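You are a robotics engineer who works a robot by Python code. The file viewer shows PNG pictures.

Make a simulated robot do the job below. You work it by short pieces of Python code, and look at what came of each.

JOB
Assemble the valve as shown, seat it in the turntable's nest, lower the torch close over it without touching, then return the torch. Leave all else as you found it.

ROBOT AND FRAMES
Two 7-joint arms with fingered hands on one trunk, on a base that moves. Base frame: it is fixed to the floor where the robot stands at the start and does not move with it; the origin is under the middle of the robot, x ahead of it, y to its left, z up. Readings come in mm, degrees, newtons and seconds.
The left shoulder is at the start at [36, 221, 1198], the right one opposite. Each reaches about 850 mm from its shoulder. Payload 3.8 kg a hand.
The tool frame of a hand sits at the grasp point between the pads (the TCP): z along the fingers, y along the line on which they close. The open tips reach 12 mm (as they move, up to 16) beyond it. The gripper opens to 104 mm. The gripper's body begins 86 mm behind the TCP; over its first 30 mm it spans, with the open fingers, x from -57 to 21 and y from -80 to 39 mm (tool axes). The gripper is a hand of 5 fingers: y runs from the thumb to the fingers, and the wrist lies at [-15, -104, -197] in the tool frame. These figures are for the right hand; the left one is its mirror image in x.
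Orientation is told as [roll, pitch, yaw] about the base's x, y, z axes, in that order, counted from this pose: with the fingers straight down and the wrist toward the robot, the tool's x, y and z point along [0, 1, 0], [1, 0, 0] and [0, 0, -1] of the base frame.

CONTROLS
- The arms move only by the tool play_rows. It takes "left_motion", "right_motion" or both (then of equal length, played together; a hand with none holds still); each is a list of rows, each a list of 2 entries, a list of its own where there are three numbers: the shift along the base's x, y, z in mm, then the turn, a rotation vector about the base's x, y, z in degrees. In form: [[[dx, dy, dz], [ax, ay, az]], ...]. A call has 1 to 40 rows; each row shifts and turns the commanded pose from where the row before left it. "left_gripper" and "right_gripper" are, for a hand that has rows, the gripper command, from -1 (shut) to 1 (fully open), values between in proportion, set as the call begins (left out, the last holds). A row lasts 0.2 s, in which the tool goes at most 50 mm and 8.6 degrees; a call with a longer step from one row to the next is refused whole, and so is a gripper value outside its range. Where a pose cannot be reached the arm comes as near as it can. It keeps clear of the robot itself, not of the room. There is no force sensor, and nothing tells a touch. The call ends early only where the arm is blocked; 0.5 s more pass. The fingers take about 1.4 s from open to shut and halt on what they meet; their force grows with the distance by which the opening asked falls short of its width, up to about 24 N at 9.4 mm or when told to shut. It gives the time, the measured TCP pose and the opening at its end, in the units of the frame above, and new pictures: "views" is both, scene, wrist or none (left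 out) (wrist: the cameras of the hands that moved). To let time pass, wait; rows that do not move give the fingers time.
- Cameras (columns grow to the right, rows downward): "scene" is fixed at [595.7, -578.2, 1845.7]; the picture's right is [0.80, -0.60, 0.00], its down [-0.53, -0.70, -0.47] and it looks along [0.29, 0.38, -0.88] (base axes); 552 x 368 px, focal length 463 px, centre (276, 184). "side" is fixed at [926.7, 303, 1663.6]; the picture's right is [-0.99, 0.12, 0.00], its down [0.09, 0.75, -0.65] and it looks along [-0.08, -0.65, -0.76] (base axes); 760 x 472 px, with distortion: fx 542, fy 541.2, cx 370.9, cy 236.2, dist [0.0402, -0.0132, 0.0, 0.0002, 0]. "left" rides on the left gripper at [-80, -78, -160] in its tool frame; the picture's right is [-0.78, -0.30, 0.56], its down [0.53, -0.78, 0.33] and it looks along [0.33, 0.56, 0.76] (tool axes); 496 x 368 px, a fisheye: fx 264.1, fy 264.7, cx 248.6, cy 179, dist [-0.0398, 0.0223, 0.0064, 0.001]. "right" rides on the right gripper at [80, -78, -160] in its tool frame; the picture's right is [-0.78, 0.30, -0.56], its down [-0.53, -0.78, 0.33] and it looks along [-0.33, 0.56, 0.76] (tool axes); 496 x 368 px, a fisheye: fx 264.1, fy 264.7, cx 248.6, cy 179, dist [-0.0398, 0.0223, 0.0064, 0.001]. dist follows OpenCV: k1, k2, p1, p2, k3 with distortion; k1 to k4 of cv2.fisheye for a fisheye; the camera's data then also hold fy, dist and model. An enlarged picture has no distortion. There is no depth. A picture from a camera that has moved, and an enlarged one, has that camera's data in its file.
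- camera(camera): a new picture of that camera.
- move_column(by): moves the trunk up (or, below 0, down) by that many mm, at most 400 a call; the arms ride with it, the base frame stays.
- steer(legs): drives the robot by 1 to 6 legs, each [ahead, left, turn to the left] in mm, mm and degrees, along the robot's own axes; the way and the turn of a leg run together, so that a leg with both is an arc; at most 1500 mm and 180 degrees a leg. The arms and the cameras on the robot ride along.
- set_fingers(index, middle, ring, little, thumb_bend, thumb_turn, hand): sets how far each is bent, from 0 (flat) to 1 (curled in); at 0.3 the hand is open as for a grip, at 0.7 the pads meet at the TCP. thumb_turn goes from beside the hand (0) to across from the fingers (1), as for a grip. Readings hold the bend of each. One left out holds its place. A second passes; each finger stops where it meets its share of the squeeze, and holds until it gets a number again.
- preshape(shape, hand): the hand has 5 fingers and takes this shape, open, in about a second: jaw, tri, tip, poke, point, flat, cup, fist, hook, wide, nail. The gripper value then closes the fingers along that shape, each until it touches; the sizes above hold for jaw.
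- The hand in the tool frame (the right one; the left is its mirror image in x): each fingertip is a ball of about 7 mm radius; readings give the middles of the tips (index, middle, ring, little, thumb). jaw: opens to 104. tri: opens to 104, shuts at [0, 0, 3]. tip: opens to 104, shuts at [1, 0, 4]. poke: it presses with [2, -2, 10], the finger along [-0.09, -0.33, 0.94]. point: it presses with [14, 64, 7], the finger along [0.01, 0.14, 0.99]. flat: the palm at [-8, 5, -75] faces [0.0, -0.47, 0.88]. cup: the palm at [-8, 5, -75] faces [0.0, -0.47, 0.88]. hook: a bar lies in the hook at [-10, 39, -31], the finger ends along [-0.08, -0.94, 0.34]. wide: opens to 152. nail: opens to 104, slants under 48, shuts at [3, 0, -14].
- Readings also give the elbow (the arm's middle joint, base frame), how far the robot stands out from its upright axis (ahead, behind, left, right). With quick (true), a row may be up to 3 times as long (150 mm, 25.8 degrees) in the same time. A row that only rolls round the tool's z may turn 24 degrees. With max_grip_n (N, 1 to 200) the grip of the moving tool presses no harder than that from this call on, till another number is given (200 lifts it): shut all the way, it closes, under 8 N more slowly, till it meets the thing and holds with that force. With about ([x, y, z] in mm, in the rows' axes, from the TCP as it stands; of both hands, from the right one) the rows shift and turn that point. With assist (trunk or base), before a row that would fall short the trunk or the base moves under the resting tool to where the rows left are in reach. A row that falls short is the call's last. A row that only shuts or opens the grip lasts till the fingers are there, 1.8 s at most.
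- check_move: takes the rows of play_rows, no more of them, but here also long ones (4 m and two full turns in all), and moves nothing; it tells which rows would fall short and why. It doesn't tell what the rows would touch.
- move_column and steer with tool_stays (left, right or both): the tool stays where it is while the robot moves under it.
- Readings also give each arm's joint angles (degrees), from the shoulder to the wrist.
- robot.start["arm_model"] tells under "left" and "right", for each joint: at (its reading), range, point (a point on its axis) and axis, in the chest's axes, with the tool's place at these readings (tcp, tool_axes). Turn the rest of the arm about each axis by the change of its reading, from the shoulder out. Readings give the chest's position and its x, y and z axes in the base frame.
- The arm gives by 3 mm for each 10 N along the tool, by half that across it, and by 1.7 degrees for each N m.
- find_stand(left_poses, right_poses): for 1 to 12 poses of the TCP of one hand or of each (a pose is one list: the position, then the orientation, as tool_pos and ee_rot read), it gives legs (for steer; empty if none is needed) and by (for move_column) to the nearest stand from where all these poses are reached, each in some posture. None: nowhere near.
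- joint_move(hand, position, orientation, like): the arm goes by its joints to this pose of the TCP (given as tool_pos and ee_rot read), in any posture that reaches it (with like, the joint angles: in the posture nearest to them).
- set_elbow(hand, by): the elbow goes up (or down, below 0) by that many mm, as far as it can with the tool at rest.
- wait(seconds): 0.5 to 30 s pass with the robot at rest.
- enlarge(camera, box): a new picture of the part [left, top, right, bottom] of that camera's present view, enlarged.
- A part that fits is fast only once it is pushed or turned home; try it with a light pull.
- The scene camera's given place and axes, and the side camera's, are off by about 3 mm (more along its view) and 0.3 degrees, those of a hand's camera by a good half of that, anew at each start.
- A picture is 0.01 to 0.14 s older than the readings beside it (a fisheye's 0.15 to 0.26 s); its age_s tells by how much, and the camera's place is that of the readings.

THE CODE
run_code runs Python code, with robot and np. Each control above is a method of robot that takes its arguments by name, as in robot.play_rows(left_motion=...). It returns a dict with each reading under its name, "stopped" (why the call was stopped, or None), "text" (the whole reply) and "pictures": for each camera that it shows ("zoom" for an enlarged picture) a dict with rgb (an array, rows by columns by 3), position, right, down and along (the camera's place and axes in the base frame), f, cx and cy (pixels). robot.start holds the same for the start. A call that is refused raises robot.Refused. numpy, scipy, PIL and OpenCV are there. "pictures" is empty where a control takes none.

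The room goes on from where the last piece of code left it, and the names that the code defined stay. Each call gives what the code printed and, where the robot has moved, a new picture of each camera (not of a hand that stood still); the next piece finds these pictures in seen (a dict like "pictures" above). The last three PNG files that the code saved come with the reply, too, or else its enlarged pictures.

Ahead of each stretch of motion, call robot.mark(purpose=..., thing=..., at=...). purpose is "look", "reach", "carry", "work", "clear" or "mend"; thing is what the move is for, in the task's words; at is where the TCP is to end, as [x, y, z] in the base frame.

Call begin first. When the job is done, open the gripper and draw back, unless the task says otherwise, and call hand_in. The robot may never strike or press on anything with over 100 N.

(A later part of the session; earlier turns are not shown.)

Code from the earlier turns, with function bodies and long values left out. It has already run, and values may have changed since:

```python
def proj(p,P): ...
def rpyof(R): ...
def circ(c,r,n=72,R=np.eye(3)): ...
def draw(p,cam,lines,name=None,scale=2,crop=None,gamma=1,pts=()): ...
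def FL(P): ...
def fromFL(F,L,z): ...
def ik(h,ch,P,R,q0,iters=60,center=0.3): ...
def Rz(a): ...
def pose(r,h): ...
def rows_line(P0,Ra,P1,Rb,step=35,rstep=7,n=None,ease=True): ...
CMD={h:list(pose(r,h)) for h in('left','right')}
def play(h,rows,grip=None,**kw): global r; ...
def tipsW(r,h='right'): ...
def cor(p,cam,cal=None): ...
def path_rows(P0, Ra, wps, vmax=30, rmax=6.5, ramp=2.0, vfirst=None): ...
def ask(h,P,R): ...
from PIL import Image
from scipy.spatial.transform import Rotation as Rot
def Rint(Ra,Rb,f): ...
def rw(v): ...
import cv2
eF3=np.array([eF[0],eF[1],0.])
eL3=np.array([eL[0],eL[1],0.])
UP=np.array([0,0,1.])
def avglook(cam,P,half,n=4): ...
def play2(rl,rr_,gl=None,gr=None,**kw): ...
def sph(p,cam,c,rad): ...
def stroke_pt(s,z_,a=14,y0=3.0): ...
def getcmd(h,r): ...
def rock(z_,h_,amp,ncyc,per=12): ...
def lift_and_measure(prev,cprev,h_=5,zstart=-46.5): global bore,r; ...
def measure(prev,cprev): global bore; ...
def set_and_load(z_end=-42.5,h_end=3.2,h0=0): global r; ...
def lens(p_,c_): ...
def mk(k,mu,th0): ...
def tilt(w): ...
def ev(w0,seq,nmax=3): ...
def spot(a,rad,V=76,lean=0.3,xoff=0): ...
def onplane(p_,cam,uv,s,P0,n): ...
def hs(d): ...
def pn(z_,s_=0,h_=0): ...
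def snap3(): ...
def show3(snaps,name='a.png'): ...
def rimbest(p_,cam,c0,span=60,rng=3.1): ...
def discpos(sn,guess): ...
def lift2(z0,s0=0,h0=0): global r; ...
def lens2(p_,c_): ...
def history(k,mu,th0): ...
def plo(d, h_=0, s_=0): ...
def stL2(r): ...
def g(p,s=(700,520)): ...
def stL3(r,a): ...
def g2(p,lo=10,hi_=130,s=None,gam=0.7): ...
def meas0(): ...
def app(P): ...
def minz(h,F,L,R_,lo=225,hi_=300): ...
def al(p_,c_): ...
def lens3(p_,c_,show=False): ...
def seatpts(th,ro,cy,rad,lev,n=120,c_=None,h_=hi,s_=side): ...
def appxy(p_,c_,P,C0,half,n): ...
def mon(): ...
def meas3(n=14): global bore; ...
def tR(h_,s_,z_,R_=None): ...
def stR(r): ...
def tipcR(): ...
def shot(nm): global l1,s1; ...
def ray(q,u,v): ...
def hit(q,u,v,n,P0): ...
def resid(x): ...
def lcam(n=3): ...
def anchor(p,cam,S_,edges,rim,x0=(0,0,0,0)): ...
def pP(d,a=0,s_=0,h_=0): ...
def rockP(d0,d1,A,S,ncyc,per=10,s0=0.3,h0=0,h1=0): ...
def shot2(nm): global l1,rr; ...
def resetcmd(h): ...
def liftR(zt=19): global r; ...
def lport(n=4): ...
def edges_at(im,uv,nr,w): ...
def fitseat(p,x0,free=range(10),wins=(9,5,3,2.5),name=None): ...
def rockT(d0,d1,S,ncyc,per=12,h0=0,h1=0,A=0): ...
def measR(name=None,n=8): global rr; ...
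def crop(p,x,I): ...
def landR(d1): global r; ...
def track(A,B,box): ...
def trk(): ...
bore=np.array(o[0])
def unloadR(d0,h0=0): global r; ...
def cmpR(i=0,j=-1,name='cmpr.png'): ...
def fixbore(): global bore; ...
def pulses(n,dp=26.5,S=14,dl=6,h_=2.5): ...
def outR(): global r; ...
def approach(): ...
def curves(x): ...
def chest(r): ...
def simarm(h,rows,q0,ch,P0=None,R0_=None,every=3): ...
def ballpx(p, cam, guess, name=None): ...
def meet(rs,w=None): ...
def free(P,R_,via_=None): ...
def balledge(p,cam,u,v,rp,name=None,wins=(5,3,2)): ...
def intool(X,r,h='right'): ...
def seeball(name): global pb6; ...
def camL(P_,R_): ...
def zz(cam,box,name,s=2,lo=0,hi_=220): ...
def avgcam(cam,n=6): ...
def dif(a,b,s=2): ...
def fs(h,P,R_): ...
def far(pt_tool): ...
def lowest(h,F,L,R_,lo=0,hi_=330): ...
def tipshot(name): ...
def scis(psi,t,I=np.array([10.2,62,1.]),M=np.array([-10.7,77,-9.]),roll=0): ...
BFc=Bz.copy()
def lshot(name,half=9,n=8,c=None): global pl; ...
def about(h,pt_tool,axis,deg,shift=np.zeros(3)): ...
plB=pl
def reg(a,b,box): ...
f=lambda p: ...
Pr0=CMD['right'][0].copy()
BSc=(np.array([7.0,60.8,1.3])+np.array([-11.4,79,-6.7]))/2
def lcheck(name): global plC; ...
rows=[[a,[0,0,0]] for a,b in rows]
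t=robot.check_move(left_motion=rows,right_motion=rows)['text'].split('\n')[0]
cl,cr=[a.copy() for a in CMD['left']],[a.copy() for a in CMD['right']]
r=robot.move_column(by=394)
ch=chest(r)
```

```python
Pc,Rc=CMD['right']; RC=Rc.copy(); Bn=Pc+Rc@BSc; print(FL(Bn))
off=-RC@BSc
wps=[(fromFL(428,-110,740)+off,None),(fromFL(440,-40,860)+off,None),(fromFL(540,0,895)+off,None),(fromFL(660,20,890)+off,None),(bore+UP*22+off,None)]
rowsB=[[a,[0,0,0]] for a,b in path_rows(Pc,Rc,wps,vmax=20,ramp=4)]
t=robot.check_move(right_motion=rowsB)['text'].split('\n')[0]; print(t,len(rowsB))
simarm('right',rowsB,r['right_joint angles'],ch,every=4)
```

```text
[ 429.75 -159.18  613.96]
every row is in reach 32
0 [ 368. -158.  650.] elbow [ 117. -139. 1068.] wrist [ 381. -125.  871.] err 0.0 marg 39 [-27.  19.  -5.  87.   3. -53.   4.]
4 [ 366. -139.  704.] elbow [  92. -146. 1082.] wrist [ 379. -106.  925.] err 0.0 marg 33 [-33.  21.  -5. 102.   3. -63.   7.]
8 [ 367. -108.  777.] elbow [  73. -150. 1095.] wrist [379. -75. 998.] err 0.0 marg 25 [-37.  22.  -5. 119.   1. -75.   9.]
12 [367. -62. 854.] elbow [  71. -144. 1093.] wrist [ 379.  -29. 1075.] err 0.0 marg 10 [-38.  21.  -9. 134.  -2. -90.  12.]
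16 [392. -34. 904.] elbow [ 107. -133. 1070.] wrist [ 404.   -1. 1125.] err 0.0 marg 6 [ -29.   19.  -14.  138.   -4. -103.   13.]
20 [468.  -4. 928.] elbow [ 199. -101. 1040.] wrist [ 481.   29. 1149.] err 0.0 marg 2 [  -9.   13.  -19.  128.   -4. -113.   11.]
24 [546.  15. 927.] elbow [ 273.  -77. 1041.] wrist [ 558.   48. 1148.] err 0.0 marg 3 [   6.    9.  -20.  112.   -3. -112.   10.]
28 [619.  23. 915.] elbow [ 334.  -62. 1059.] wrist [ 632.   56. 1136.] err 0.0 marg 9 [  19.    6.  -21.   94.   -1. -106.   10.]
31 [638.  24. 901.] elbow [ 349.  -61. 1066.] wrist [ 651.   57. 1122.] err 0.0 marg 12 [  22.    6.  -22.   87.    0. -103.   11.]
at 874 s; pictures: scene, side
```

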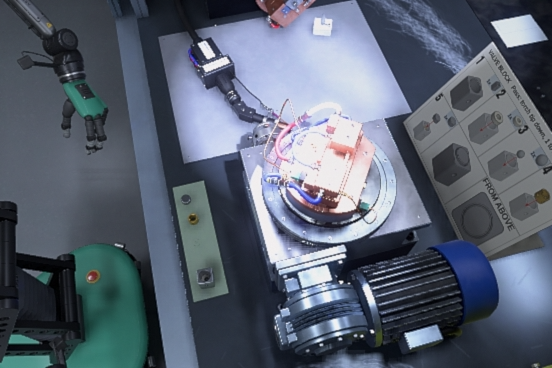

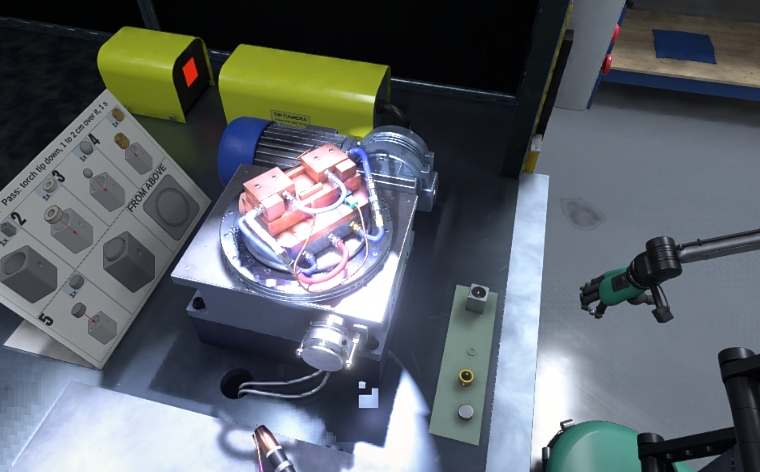

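```python
RF=Rot.from_rotvec(np.radians(-14)*eL3).as_matrix()@RC; print(rpyof(RF),np.round(RF@(np.array([7,60.8,1.3])-BSc),1),np.round(RF@(np.array([-27.3,84.4,-17.1])-BSc),1),np.round(RF@(np.array([-15,-57,0])-BSc),1))
def wp(B,f): R_=Rint(RC,RF,f); return (B-R_@BSc,R_)
wps=[wp(fromFL(432,-115,730),0.35),wp(fromFL(470,-50,830),0.8),wp(fromFL(560,0,872),1),wp(fromFL(665,21,878),1),wp(bore+UP*22,1)]
rowsB=path_rows(Pc,Rc,wps,vmax=20,ramp=4)
t=robot.check_move(right_motion=rowsB)['text'].split('\n')[0]; print(t,len(rowsB))
simarm('right',rowsB,r['right_joint angles'],ch,every=4)
if 'every row' in t:
    robot.mark(purpose='carry',thing='steel ball',at=[float(v) for v in wps[-1][0]])
    r=play('right',rowsB)
    P_,R_=pose(r,'right'); Bw=P_+R_@BSc
    ps=avglook('side',bore+UP*10,26,4); pl=avglook('left',bore+UP*10,22,4); pc=avglook('scene',bore+UP*10,22,4)
    draw(ps,'side',[circ(bore,13.5),sph(ps,'side',Bw,7)],scale=1.6,name='c4.png',gamma=0.8); draw(pl,'left',[circ(bore,13.5),sph(pl,'left',Bw,7)],scale=2,name='c5.png',gamma=0.8); draw(pc,'scene',[circ(bore,13.5),sph(pc,'scene',Bw,7)],scale=1.6,name='c6.png',gamma=0.8)
```

```text
[-14.14  17.5  -21.1 ] [-7.  11.2 -3.1] [ 11.  -26.6  14.8] [-117.5   31.3   38.6]
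every row is in reach 29
0 [ 368. -158.  650.] elbow [ 117. -139. 1069.] wrist [ 380. -125.  871.] err 0.0 marg 39 [-27.  19.  -5.  87.   3. -53.   4.]
4 [ 366. -139.  705.] elbow [  84. -145. 1086.] wrist [ 369. -106.  926.] err 0.0 marg 31 [-35.  21.  -4. 103.   1. -60.   8.]
8 [ 370. -106.  774.] elbow [  57. -145. 1103.] wrist [360. -73. 995.] err 0.0 marg 24 [-41.  21.  -4. 120.  -2. -67.  11.]
12 [393. -60. 839.] elbow [  58. -135. 1098.] wrist [ 366.  -27. 1058.] err 0.0 marg 12 [-40.  19.  -9. 132.  -9. -77.  14.]
16 [445. -23. 877.] elbow [ 105. -116. 1066.] wrist [ 408.   10. 1095.] err 0.0 marg 12 [-28.  16. -16. 132. -12. -87.  14.]
20 [516.   8. 892.] elbow [ 180.  -87. 1040.] wrist [ 475.   41. 1110.] err 0.0 marg 21 [-12.  10. -20. 123. -13. -93.  13.]
24 [594.  21. 896.] elbow [ 256.  -66. 1037.] wrist [ 553.   54. 1113.] err 0.0 marg 22 [  3.   6. -20. 109. -11. -93.  12.]
28 [632.  24. 885.] elbow [ 289.  -62. 1044.] wrist [ 590.   57. 1103.] err 0.0 marg 25 [  9.   6. -20.  99.  -9. -90.  12.]
t 880.0 stop None | cmd [ 595.08 -213.72  885.35] [-14.14  17.5  -21.1 ] | read [ 596.6 -212.1  885.6] [-14.2, 17.6, -21.1] gap 107.9
 tips [[7.4, 60.8, 1.2], [-11.4, 78.7, -6.9], [-27.3, 84.4, -17.1], [-46.3, 78.4, -38.1], [-9.0, -61.1, -1.1]] q [12.7, 12.1, -26.1, 99.7, -2.8, -92.0, 18.6]
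at 880 s; pictures: scene, right, side, c4.png, c5.png, c6.png
```

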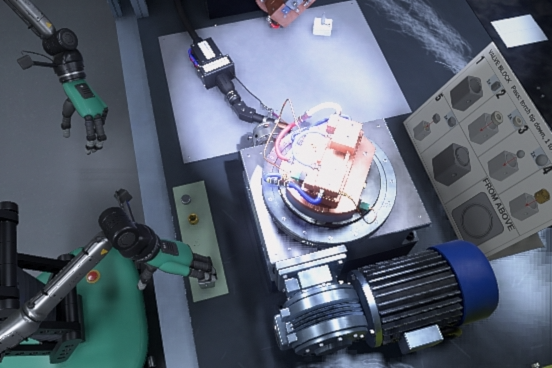

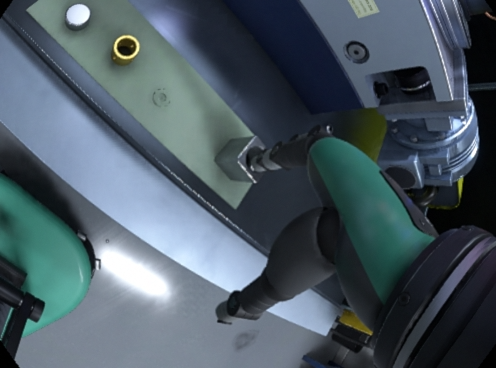

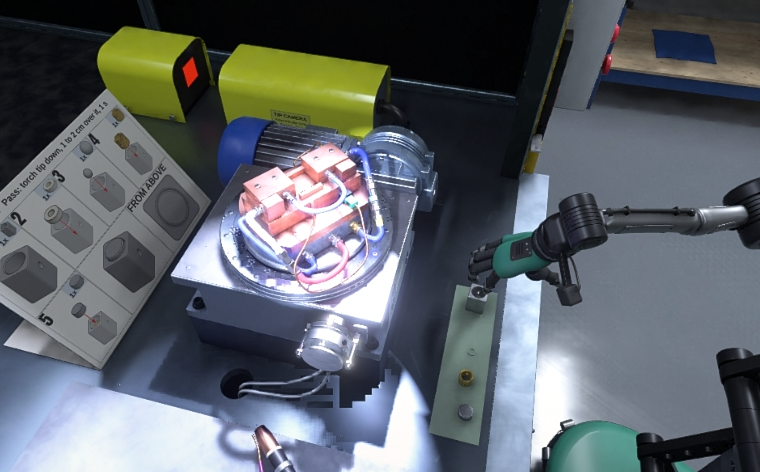

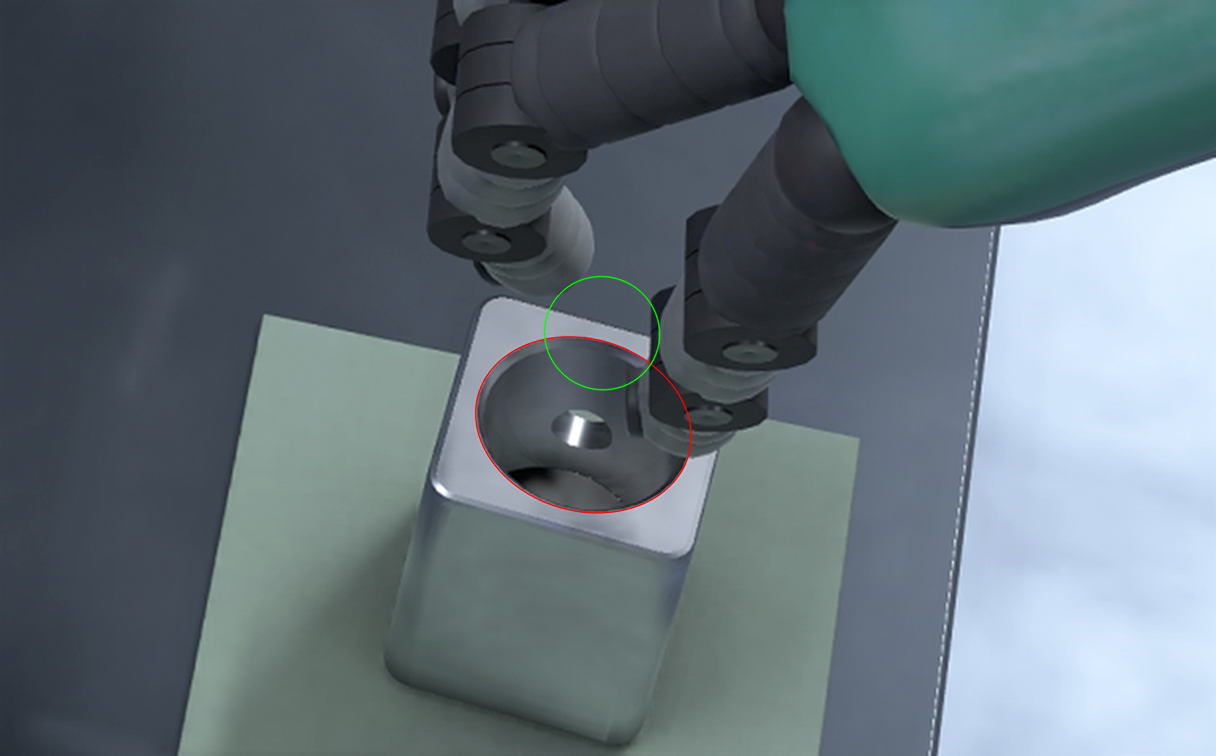

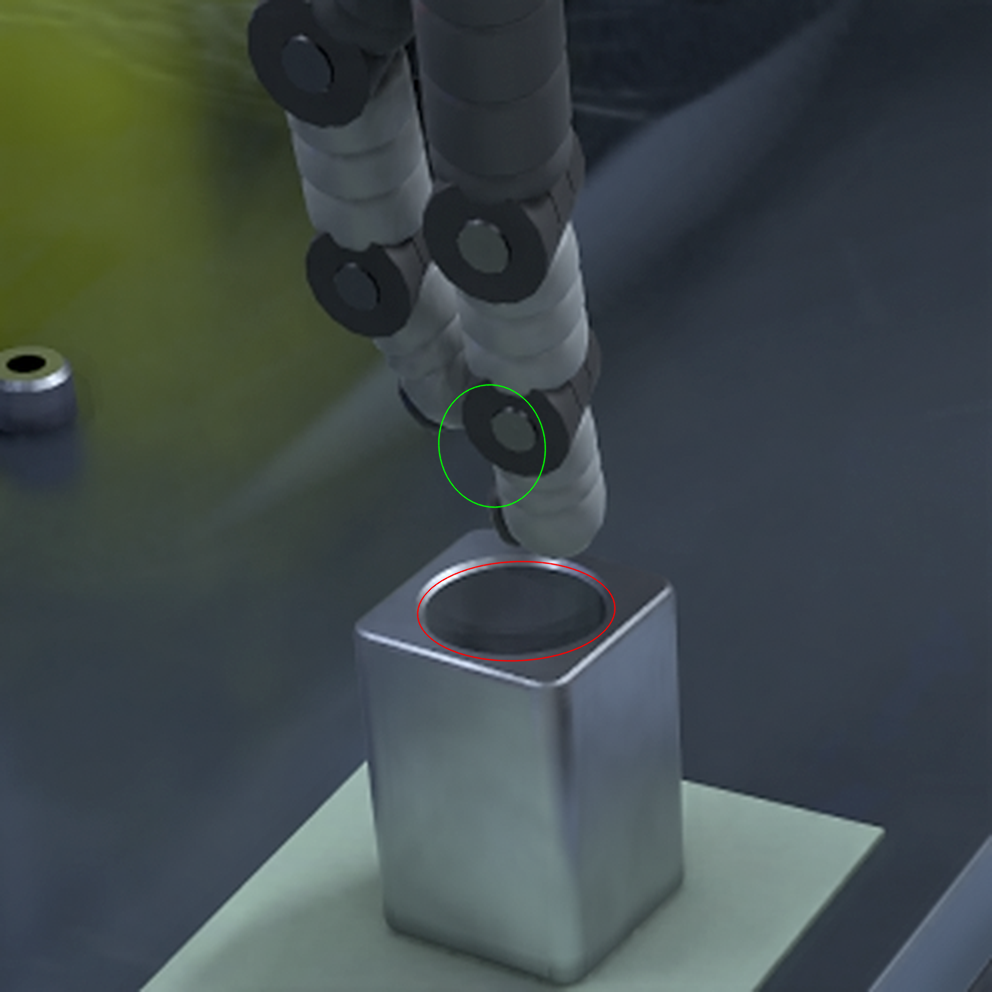

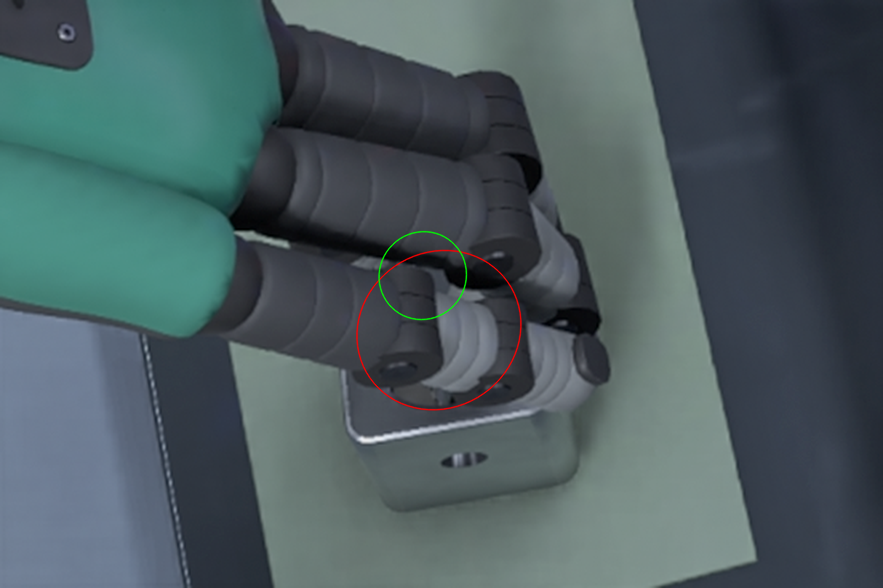

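```python
pf=robot.enlarge(camera='right',box=[82,216,132,266])['pictures']['zoom']; Image.fromarray(g2(pf,0,255,2)).save('w3.png')
q=cor(pf,'right'); print(FL(hit(q,248,248,UP,np.array([0,0,7.]))))
pf2=avglook('left',fromFL(460,-110,7),24,3); Image.fromarray(g2(pf2,0,255,2)).save('w4.png')
print(r['text'])
P_=Pc.copy(); R_=Rc.copy()
for i,(dp,dr) in enumerate(rowsB):
    P_=P_+dp; R_=Rot.from_rotvec(np.radians(dr)).as_matrix()@R_; print(i,np.round(FL(P_+R_@BSc)),end='; ')
```

```text
[ 417.67 -114.31    7.  ]
clock: 880.0
left_tool_pos: [594.4, 186.8, 924.9]
left_ee_rot: [-35.2, -0.1, -70.1]
left_finger_gap: 64.3
left_shape: tri
left_bend: [0.45, 0.46, 0.95, 0.96, 0.45, 0.99]
left_fingertips: [[-8.8, 38.8, 3.8], [9.5, 39.5, 4.0], [25.2, -6.7, -55.3], [37.0, -8.6, -62.4], [0.1, -39.6, 2.8]]
left_joint angles: [-66.4, 117.9, 13.2, 107.9, 2.8, 32.1, 95.1]
left_elbow: [572.6, 474.1, 1352.5]
right_tool_pos: [596.6, -212.1, 885.6]
right_ee_rot: [-14.2, 17.6, -21.1]
right_finger_gap: 107.9
right_shape: fingers
right_bend: [0.29, 0.18, 0.13, 0.0, 0.14, 1.0]
right_fingertips: [[7.4, 60.8, 1.2], [-11.4, 78.7, -6.9], [-27.3, 84.4, -17.1], [-46.3, 78.4, -38.1], [-9.0, -61.1, -1.1]]
right_joint angles: [12.7, 12.1, -26.1, 99.7, -2.8, -92.0, 18.6]
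right_elbow: [249.1, -197.8, 1047.5]
right joints allow a turn about the tool's z of: [80.0, -130.0]
trunk travel left (down, up): [-394.0, 62.0]
robot x, y, heading: [250.7, 86.9, -21.5]
stands out: [528.0, 355.0, 552.0, 343.0]
chest position: [229.5, 98.4, 1324.7]
chest axes: [[0.931, -0.3649, -0.0117], [0.3649, 0.931, -0.0002], [0.0109, -0.0041, 0.9999]]
0 [ 430. -158.  617.]; 1 [ 429. -156.  624.]; 2 [ 428. -152.  637.]; 3 [ 428. -146.  654.]; 4 [ 428. -139.  674.]; 5 [ 429. -132.  692.]; 6 [ 430. -124.  711.]; 7 [ 432. -116.  729.]; 8 [ 434. -106.  747.]; 9 [438. -95. 765.]; 10 [444. -83. 784.]; 11 [451. -72. 801.]; 12 [459. -60. 816.]; 13 [469. -51. 829.]; 14 [480. -43. 839.]; 15 [495. -33. 848.]; 16 [512. -23. 857.]; 17 [530. -14. 864.]; 18 [548.  -5. 870.]; 19 [565.   2. 873.]; 20 [584.   8. 874.]; 21 [603.  12. 876.]; 22 [623.  15. 877.]; 23 [643.  18. 878.]; 24 [662.  21. 878.]; 25 [678.  23. 876.]; 26 [690.  23. 871.]; 27 [697.  24. 868.]; 28 [699.  24. 867.];
at 880 s; pictures: w3.png, w4.png
```

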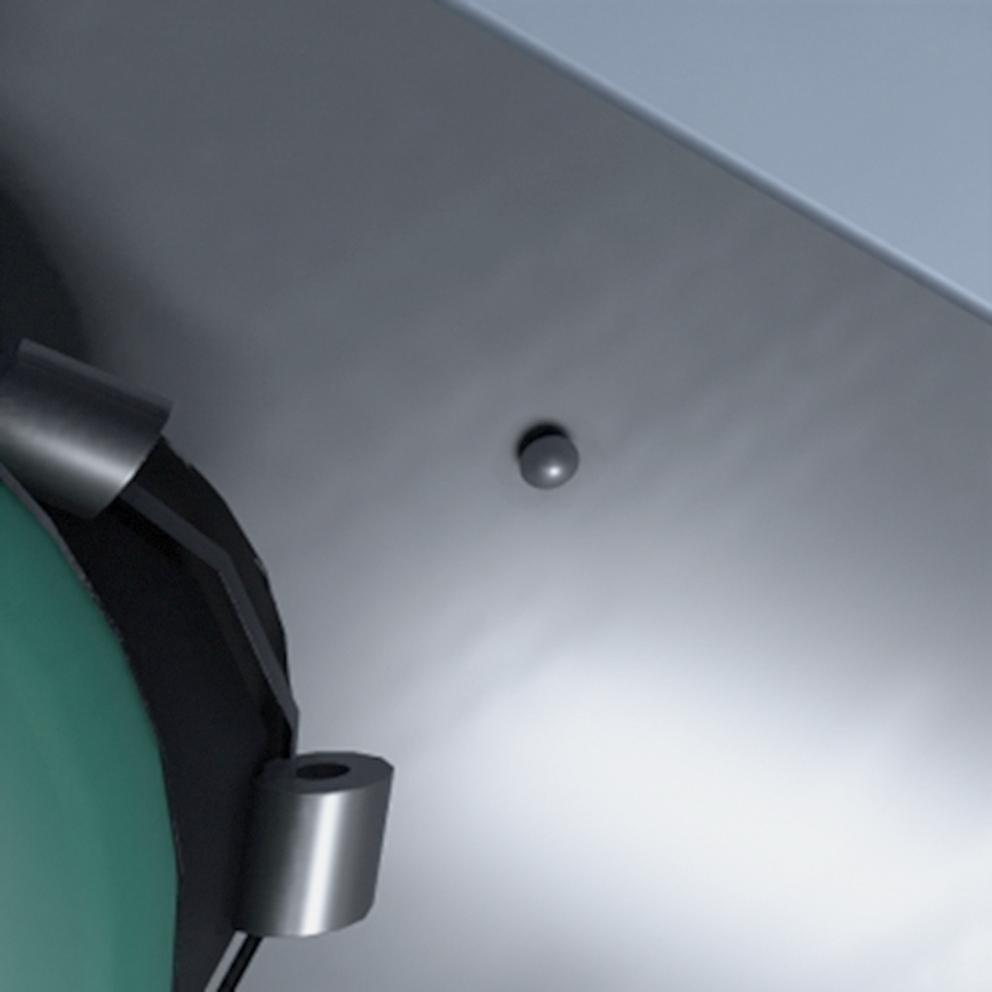

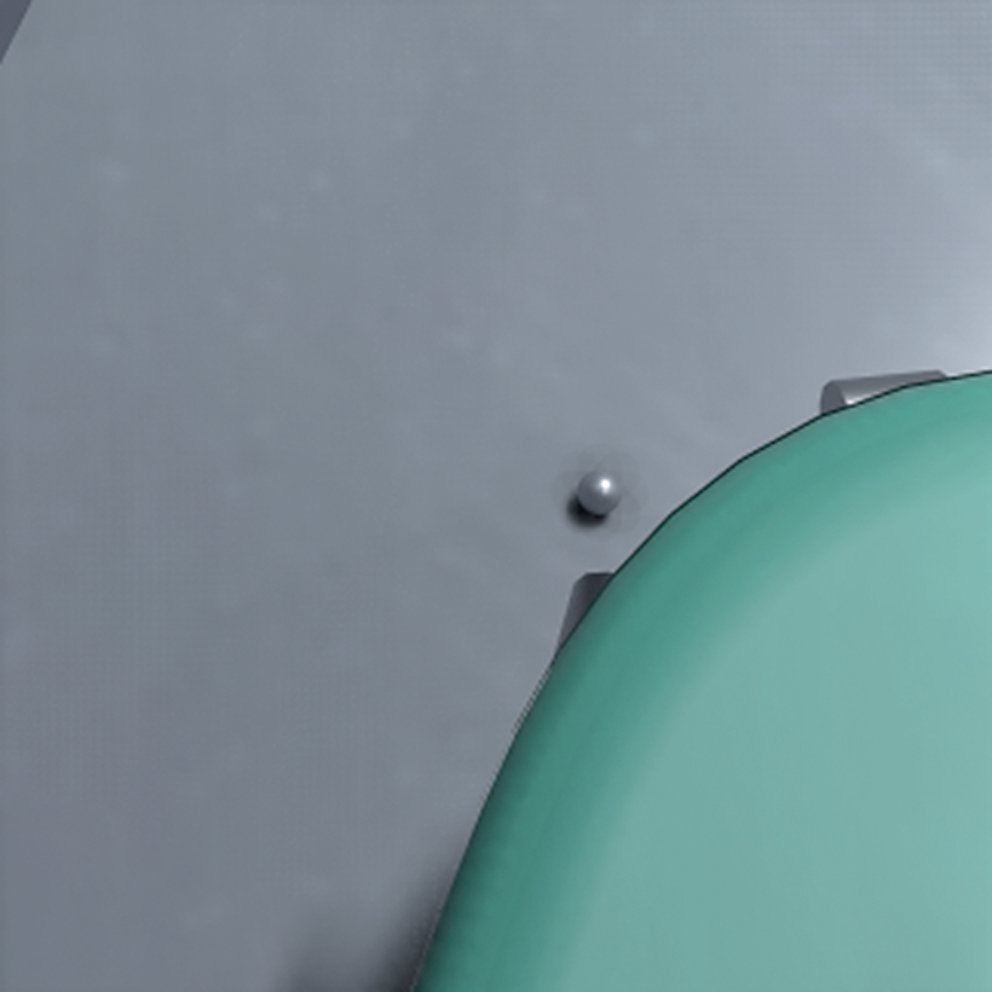

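```python
q=cor(pf,'right'); b1=balledge(pf,'right',274,230,14.5,None,wins=(3,2,1.5)); b2=balledge(pf2,'left',299,246.5,10.5,None,wins=(3,2,1.5))
for b in(b1,b2): print(FL(b[0]+b[1]*(7-b[0][2])/b[1][2]))
BF2=np.mean([b[0]+b[1]*(7-b[0][2])/b[1][2] for b in(b1,b2)],0); rel=Rz(21.5)@(BF2-[250.7,86.9,0]); rel0=Rz(21.5)@(BFc-[250.7,86.9,0]); print(rel,rel0)
robot.mark(purpose='mend',thing='fallen steel ball',at=[float(v) for v in BF2+UP*40])
wps=[wp(fromFL(650,15,885),1),wp(fromFL(540,-30,870),0.9),wp(fromFL(470,-110,740),0.4),wp(fromFL(460,-140,600),0)]
rows=path_rows(*CMD['right'],wps,vmax=40)
t=robot.check_move(right_motion=rows)['text'].split('\n')[0]; print(t,len(rows))
if 'every row' in t:
    r=play('right',rows,max_grip_n=24)
    d=rel-rel0; r=robot.steer(legs=[[float(d[0]),float(d[1]),0]]); print(r['stopped'],r['robot x, y, heading'])
    r=robot.move_column(by=-400); print(r['stopped'],r['trunk travel left (down, up)'],r['right_fingertips'],r['right_bend'],r['right_shape']); print([l for l in r['text'].split('\n') if 'reach' in l])
    resetcmd('left'); resetcmd('right'); ch=chest(r); print(FL(CMD['right'][0]),rpyof(CMD['right'][1]),FL(CMD['left'][0]),rpyof(CMD['left'][1]))
    def fshot():
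        P_,R_=pose(r,'right'); return avglook('left',P_+R_@[0,20,0],30,3)
    fa=fshot()
```

```text
[ 431.63 -118.36    7.  ]
[ 428.26 -125.06    7.  ]
[ 227.55 -297.89    7.  ] [ 256.18 -311.61    7.  ]
every row is in reach 14
t 883.3 stop None | cmd [ 317.63 -278.53  633.84] [-13.9  31.5 -21. ] | read [ 317.1 -278.9  635.3] [-14.0, 31.7, -21.0] gap 98.7
 tips [[7.4, 60.8, 1.2], [-11.0, 79.4, -6.6], [-27.3, 84.4, -17.1], [-46.3, 78.4, -38.1], [-13.7, -50.8, 1.5]] q [-17.7, 26.5, -18.8, 81.3, 5.8, -53.8, 15.8]
None [232.2, 111.6, -21.5]
None [0.0, 456.0] [[7.4, 60.8, 1.2], [-10.9, 78.6, -6.5], [-27.3, 84.4, -17.1], [-46.3, 78.4, -38.1], [-13.7, -50.8, 1.5]] [0.29, 0.18, 0.13, 0.0, 0.33, 1.0] fingers
['right hand out of reach, approached as far as the arm can: row 1']
[ 370.67 -127.75  242.7 ] [-14.   31.3 -21.1] [452.64 408.61 530.5 ] [-35.    0.  -70.1]
at 890 s; pictures: scene, right, left, side, 3809_zoom.png, 3811_zoom.png, 3813_zoom.png
```

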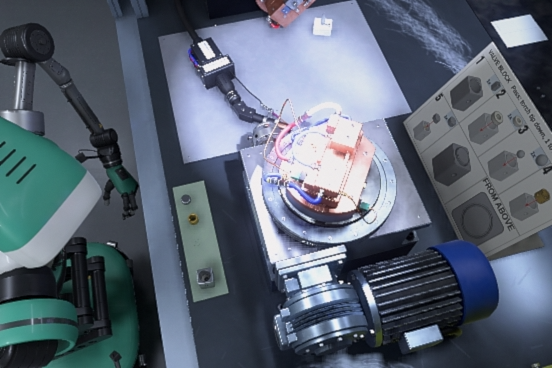

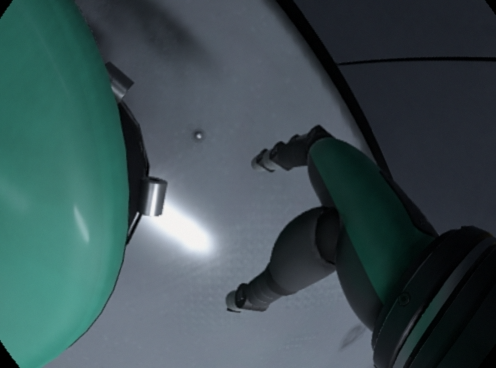

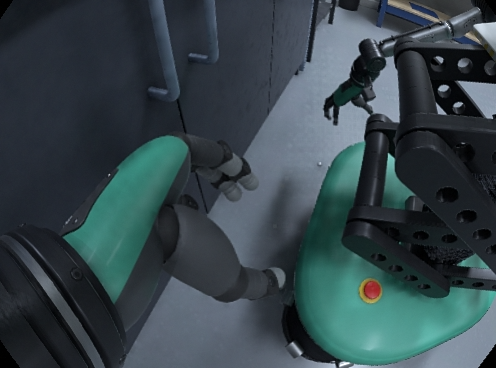

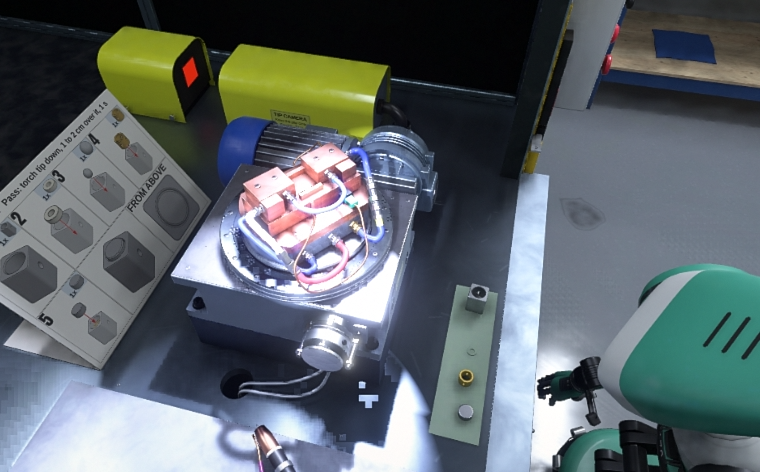

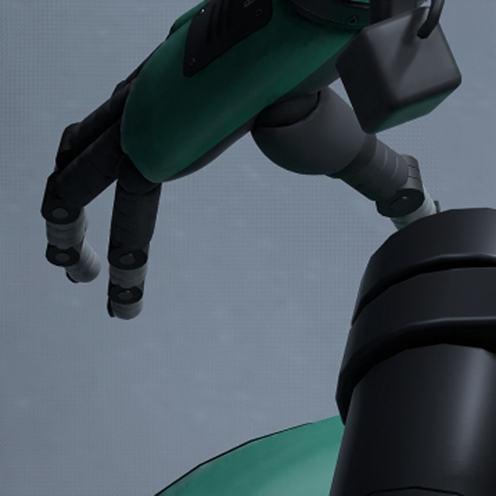

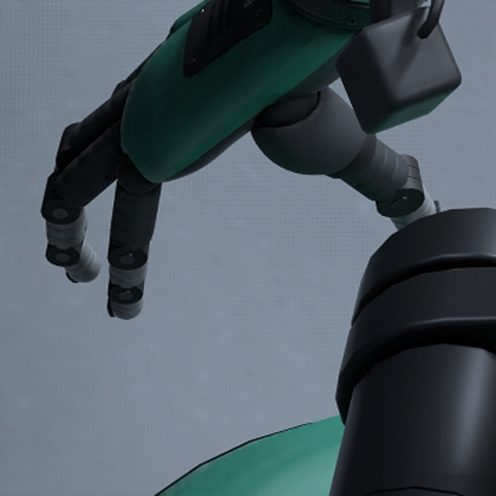

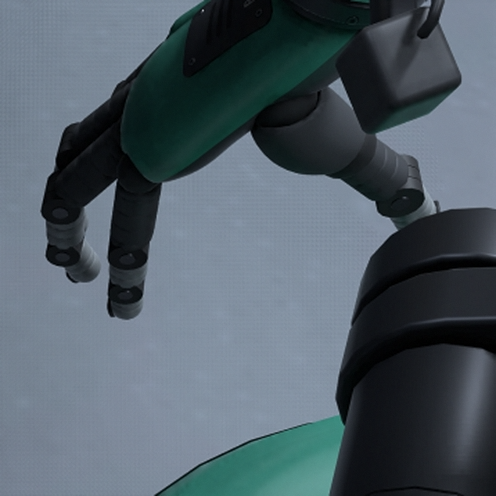

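```python
pA=avglook('right',BF2,26,6); q=cor(pA,'right'); u,v=proj(q,BF2)[0]
im=cv2.GaussianBlur(pA['rgb'].astype(np.float32).mean(2),(0,0),2); iy,ix=np.unravel_index(np.argmax(im[130:370,130:370]),(240,240))
o,d,rp,D=balledge(pA,'right',ix+129,iy+126,7*q['f']/np.linalg.norm(BF2-q['position']),'sh9.png',wins=(6,4,3,2))
BF2=o+d*(7-o[2])/d[2]; print(FL(BF2),'size z',(o+d*D)[2])
OFFG=np.array([317.33,-272.26,42.71])-np.array([374.85,-296.92,7.0])
tgt=BF2+OFFG+UP*45+eF3*10-eL3*8
r=robot.preshape(shape='wide',hand='right'); r=robot.set_fingers(hand='right',index=0.29,thumb_bend=0.35)
rr_=rows_line(*CMD['right'],tgt,RC,n=8); rl=rows_line(*CMD['left'],CMD['left'][0]-UP*200+eF3*26+eL3*24,CMD['left'][1],n=8)
t=robot.check_move(left_motion=rl,right_motion=rr_)['text'].split('\n')[0]; print(t)
if 'every row' in t:
    r=play2(rl,rr_); r=robot.wait(seconds=0.5); print(r['right_fingertips'],r['right_tool_pos'])
    pA=avglook('right',BF2,30,8); q=cor(pA,'right'); u,v=proj(q,BF2)[0]
    o,d,rp,D=balledge(pA,'right',u-0.5,v-0.5,7*q['f']/np.linalg.norm(BF2-q['position']),'sh10.png',wins=(12,8,6,4,3,2))
    Bz=o+d*(7-o[2])/d[2]; print('ball',Bz,'size z',(o+d*D)[2],'prev',BF2)
```

```text
[ 430.31 -122.6     7.  ] size z 12.448190319657783
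every row is in reach
left cmd [605.7 222.2 330.5] [-35.    0.  -70.1] read [603.3, 222.1, 330.5] [-35.2, 0.0, -70.1] gap 64.3
right cmd [ 302.  -261.1   87.7] [-13.9  31.5 -21. ] read [302.4, -259.3, 86.9] [-13.9, 31.7, -21.1] gap 99.1
t 895.1 stopped None
[[5.7, 61.3, 1.8], [-10.7, 83.2, -12.9], [-27.3, 84.4, -17.1], [-45.9, 78.1, -37.8], [-15.5, -49.8, 1.8]] [302.4, -259.3, 87.0]
ball [ 351.44 -271.73    7.  ] size z 6.796924435396079 prev [ 353.24 -274.62    7.  ]
at 896 s; pictures: scene, right, left, side, sh9.png, sh10.png
```

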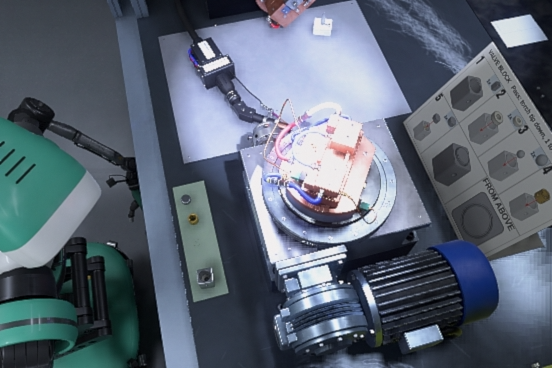

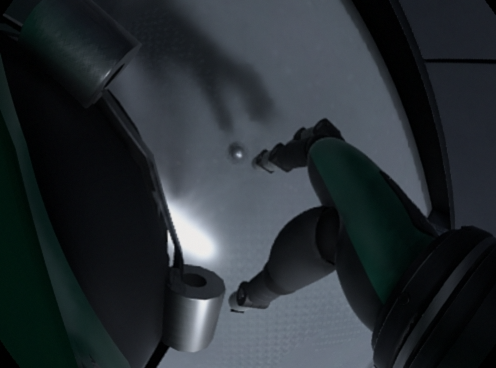

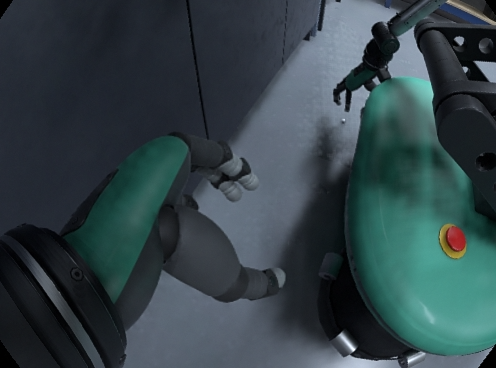

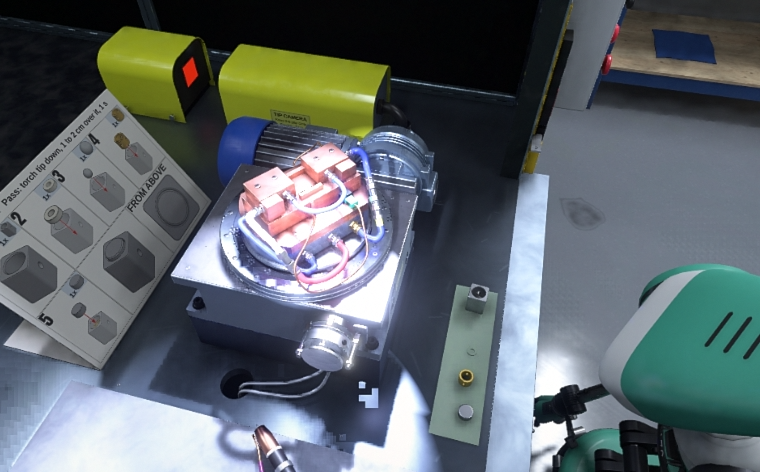

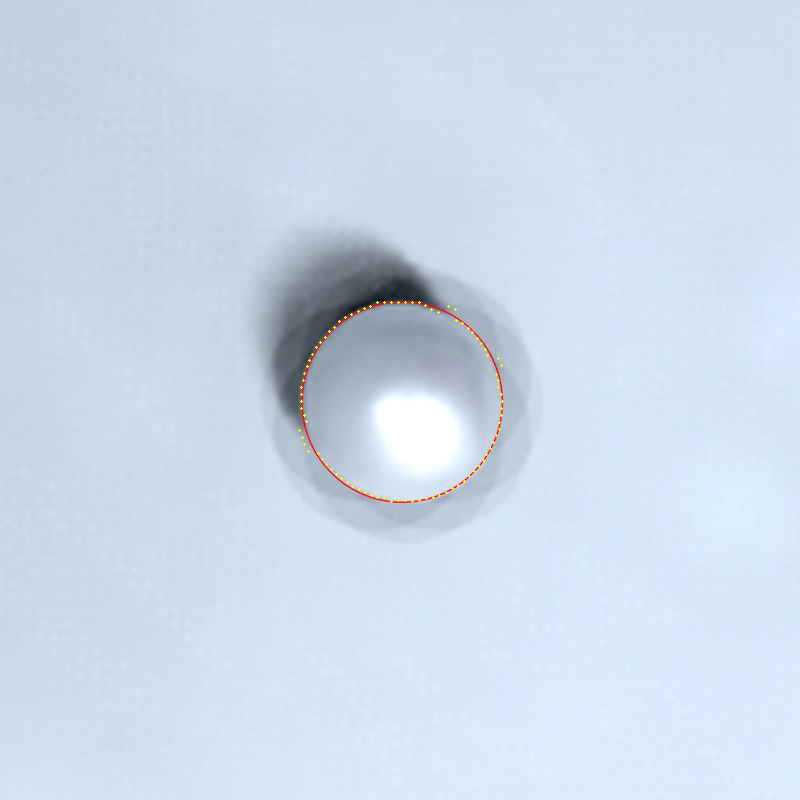

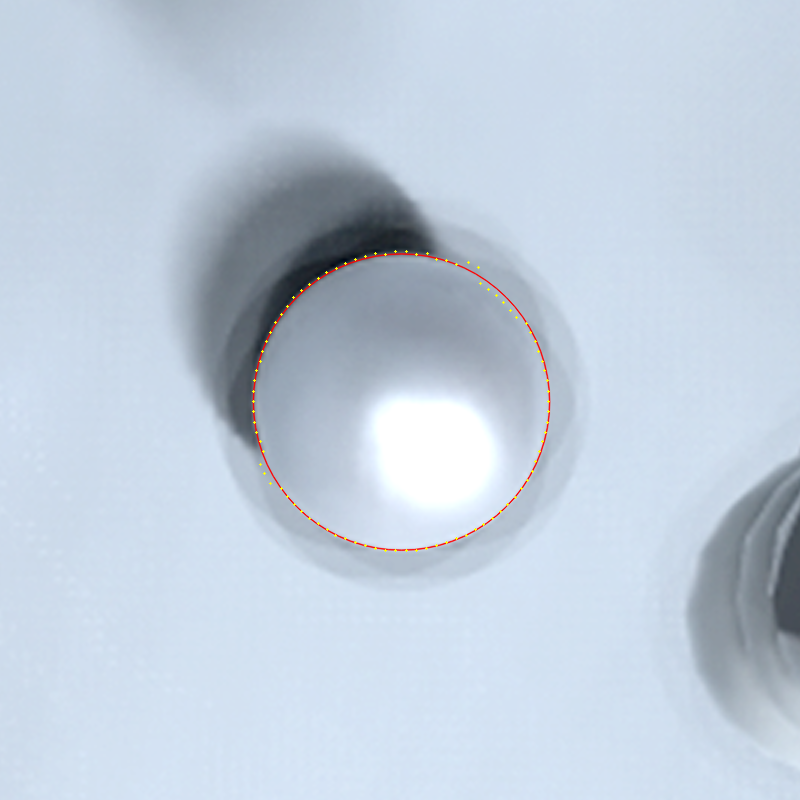

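```python
BFc=CMD['right'][0]+CMD['right'][1]@intool(Bz,r); print(BFc)
G2=np.r_[BFc[:2],7.3]+OFFG
rows=path_rows(*CMD['right'],[(G2+UP*22,RC),(G2+UP*0.8,RC)],vmax=10,ramp=2.5)
t=robot.check_move(right_motion=rows)['text'].split('\n')[0]; print(t,len(rows))
if 'every row' in t:
    r=play('right',rows,max_grip_n=12); print(np.round(tipsW(r)[:3],1)); r=robot.wait(seconds=0.5)
    lshot('l16.png')
```

```text
[ 351.19 -273.51    7.8 ]
every row is in reach 8
t 897.7 stop None | cmd [ 293.67 -248.85   43.81] [-13.9  31.5 -21. ] | read [ 292.5 -246.3   42.7] [-14.0, 31.6, -21.0] gap 100.5
 tips [[5.7, 61.3, 1.8], [-10.7, 83.2, -12.9], [-27.3, 84.4, -17.1], [-45.9, 78.1, -37.8], [-15.0, -52.0, 0.9]] q [18.0, 8.5, -8.9, 33.0, -21.4, -16.0, 23.0]
[[ 341.5 -259.7    7.9]
 [ 363.4 -281.3   12. ]
 [ 362.9 -297.3   18.2]]
at 898 s; pictures: scene, right, side, l16.png
```

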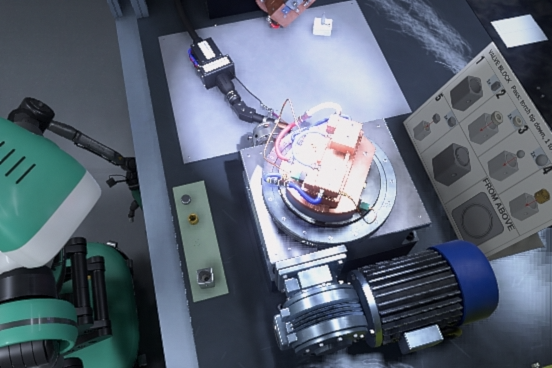

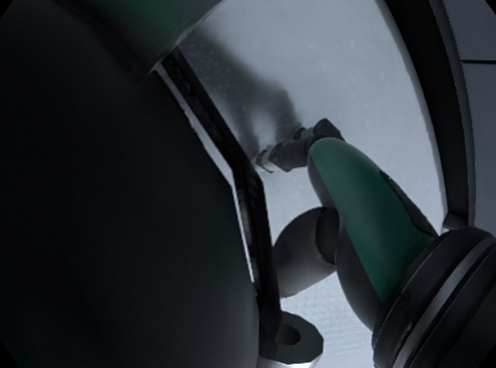

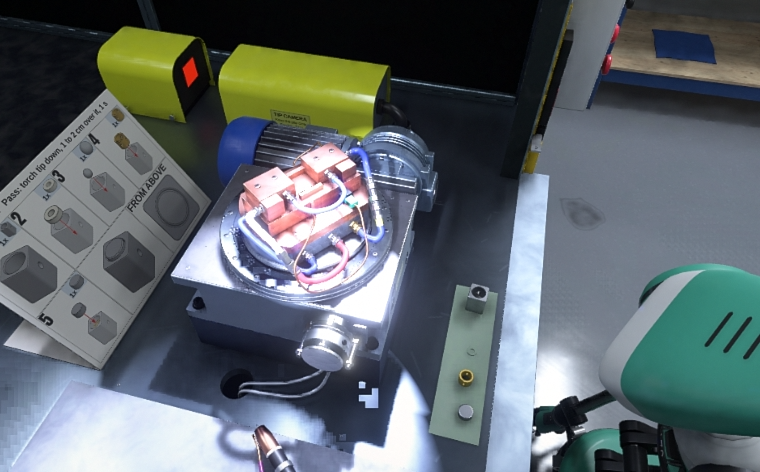

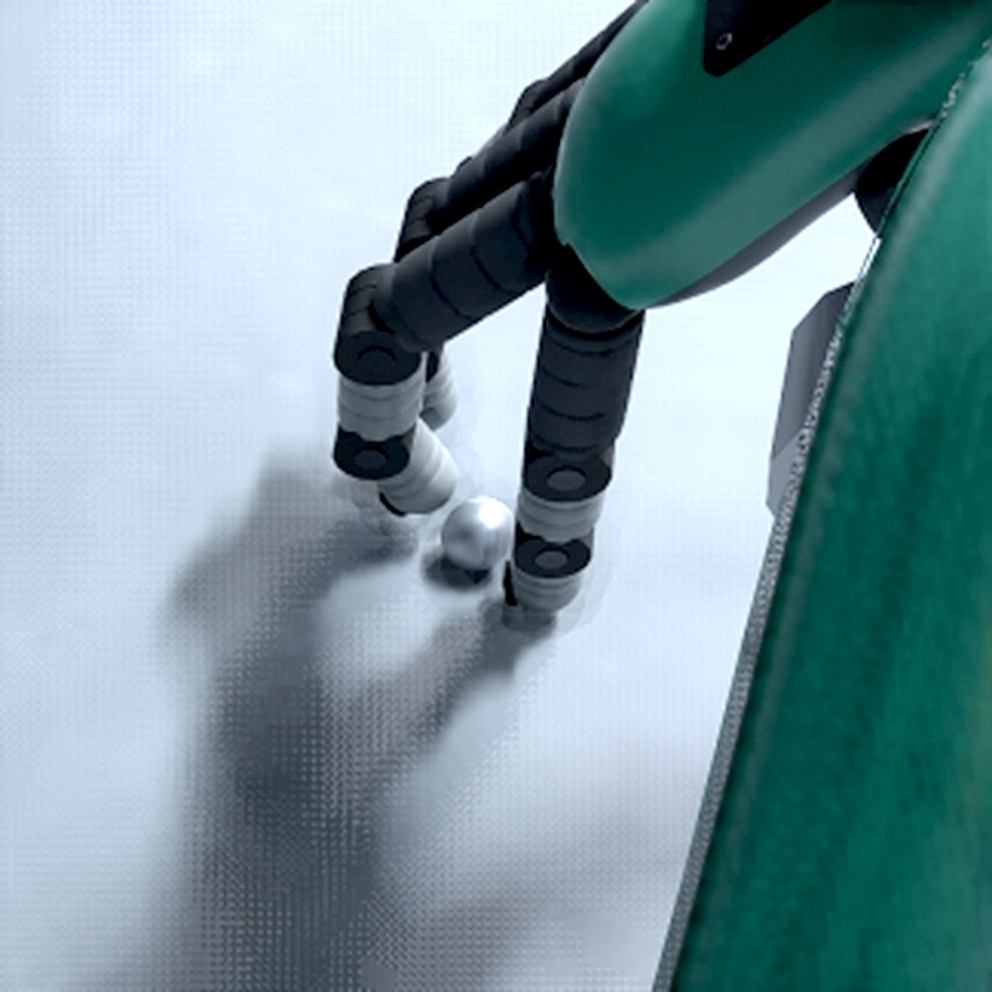

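```python
dv=(eF3*0.5+eL3*0.87)*0.6+(eF3*0.87-eL3*0.5)*0.9-UP*0.5
r=play('right',[rw(dv)])
r=robot.set_fingers(hand='right',middle=0.28); r=robot.wait(seconds=0.6); print(r['right_fingertips'][:2],r['right_bend'],r['right_tool_pos'],np.linalg.norm(np.subtract(*r['right_fingertips'][:2])))
lshot('l17.png')
```

```text
t 898.9 stop None | cmd [ 294.7  -249.19   43.31] [-13.9  31.5 -21. ] | read [ 293.8 -247.    42.3] [-13.9, 31.6, -21.1] gap 100.0
 tips [[5.7, 61.3, 1.8], [-10.7, 83.2, -12.9], [-27.3, 84.4, -17.1], [-45.9, 78.1, -37.8], [-16.2, -52.3, 1.2]] q [18.3, 8.4, -8.8, 32.6, -21.5, -15.9, 23.1]
[[4.5, 61.6, 2.5], [-11.9, 78.8, -3.7]] [0.29, 0.19, 0.13, 0.0, 0.33, 1.0] [295.7, -246.1, 42.6] 24.560944607241797
at 903 s; pictures: scene, right, side, l17.png
```

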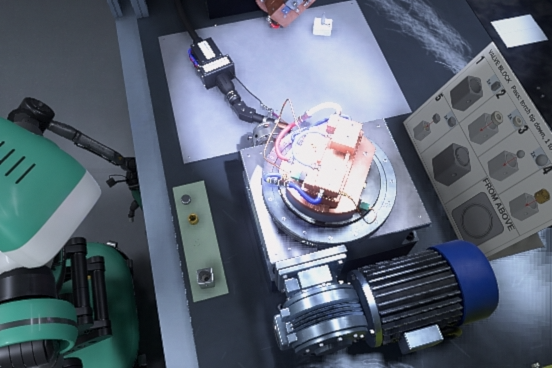

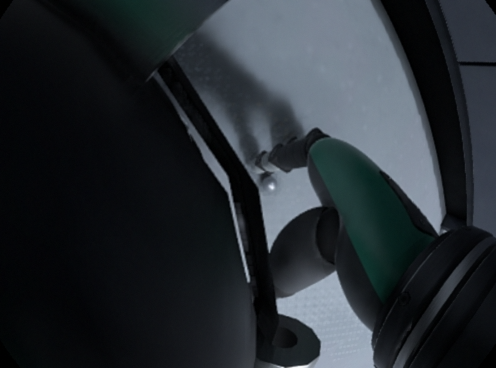

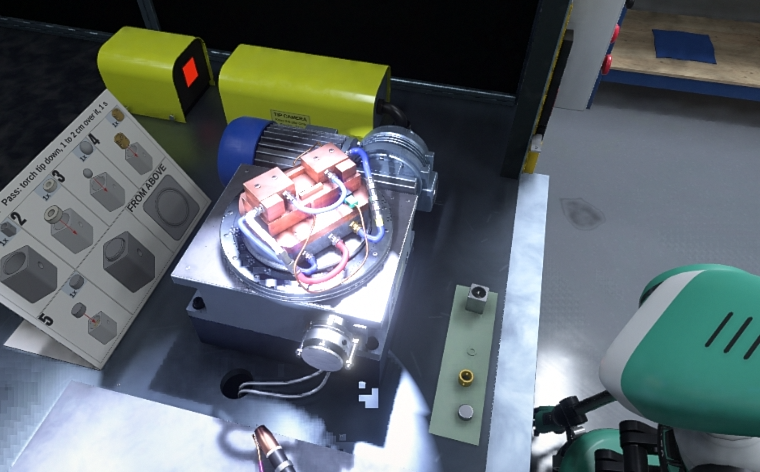

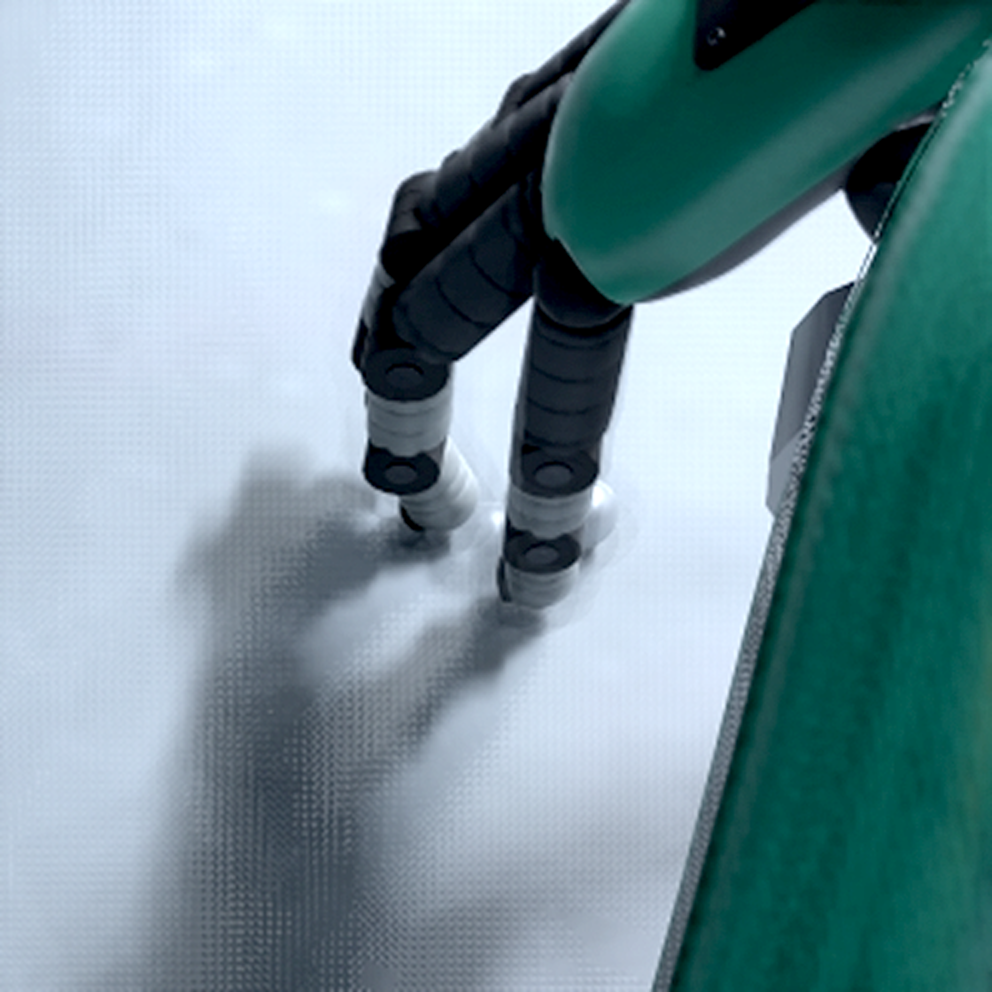

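```python
P_,R_=pose(r,'right'); rc=robot.camera(camera='right')['pictures']['right']
pA=robot.enlarge(camera='right',box=[243,159,293,209])['pictures']['zoom']; q=cor(pA,'right')
im=cv2.GaussianBlur(pA['rgb'].astype(np.float32).mean(2),(0,0),3); iy,ix=np.unravel_index(np.argmax(im[170:370,150:350]),(200,200)); print(ix+150,iy+170)
o,d,rp,D=balledge(pA,'right',250,250,78,'sh11.png',wins=(20,12,8,5,3,2)); Bz=o+d*(7-o[2])/d[2]; print(Bz,(o+d*D)[2],rp)
BFn=CMD['right'][0]+CMD['right'][1]@intool(Bz,r); print(BFn,FL(BFn)-FL(BFc))
for psi in(150,135,165):
    R_=Rz(psi-150)@RC; P_=np.r_[BFn[:2],7.3]+Rz(psi-150)@OFFG
    print(psi,ask('right',P_,R_)[:90],round(float(ik('right',ch,P_,R_,r['right_joint angles'],iters=120)[1]),1))
```

```text
278 272
[ 331.13 -276.92    7.  ] 54.89945884106896 72.80110094864261
[ 329.64 -280.18    7.38] [-17.49 -14.24  -0.42]
150 every row is in reach 0.0
135 every row is in reach 0.0
165 every row is in reach 0.0
at 903 s; pictures: scene, side, sh11.png
```

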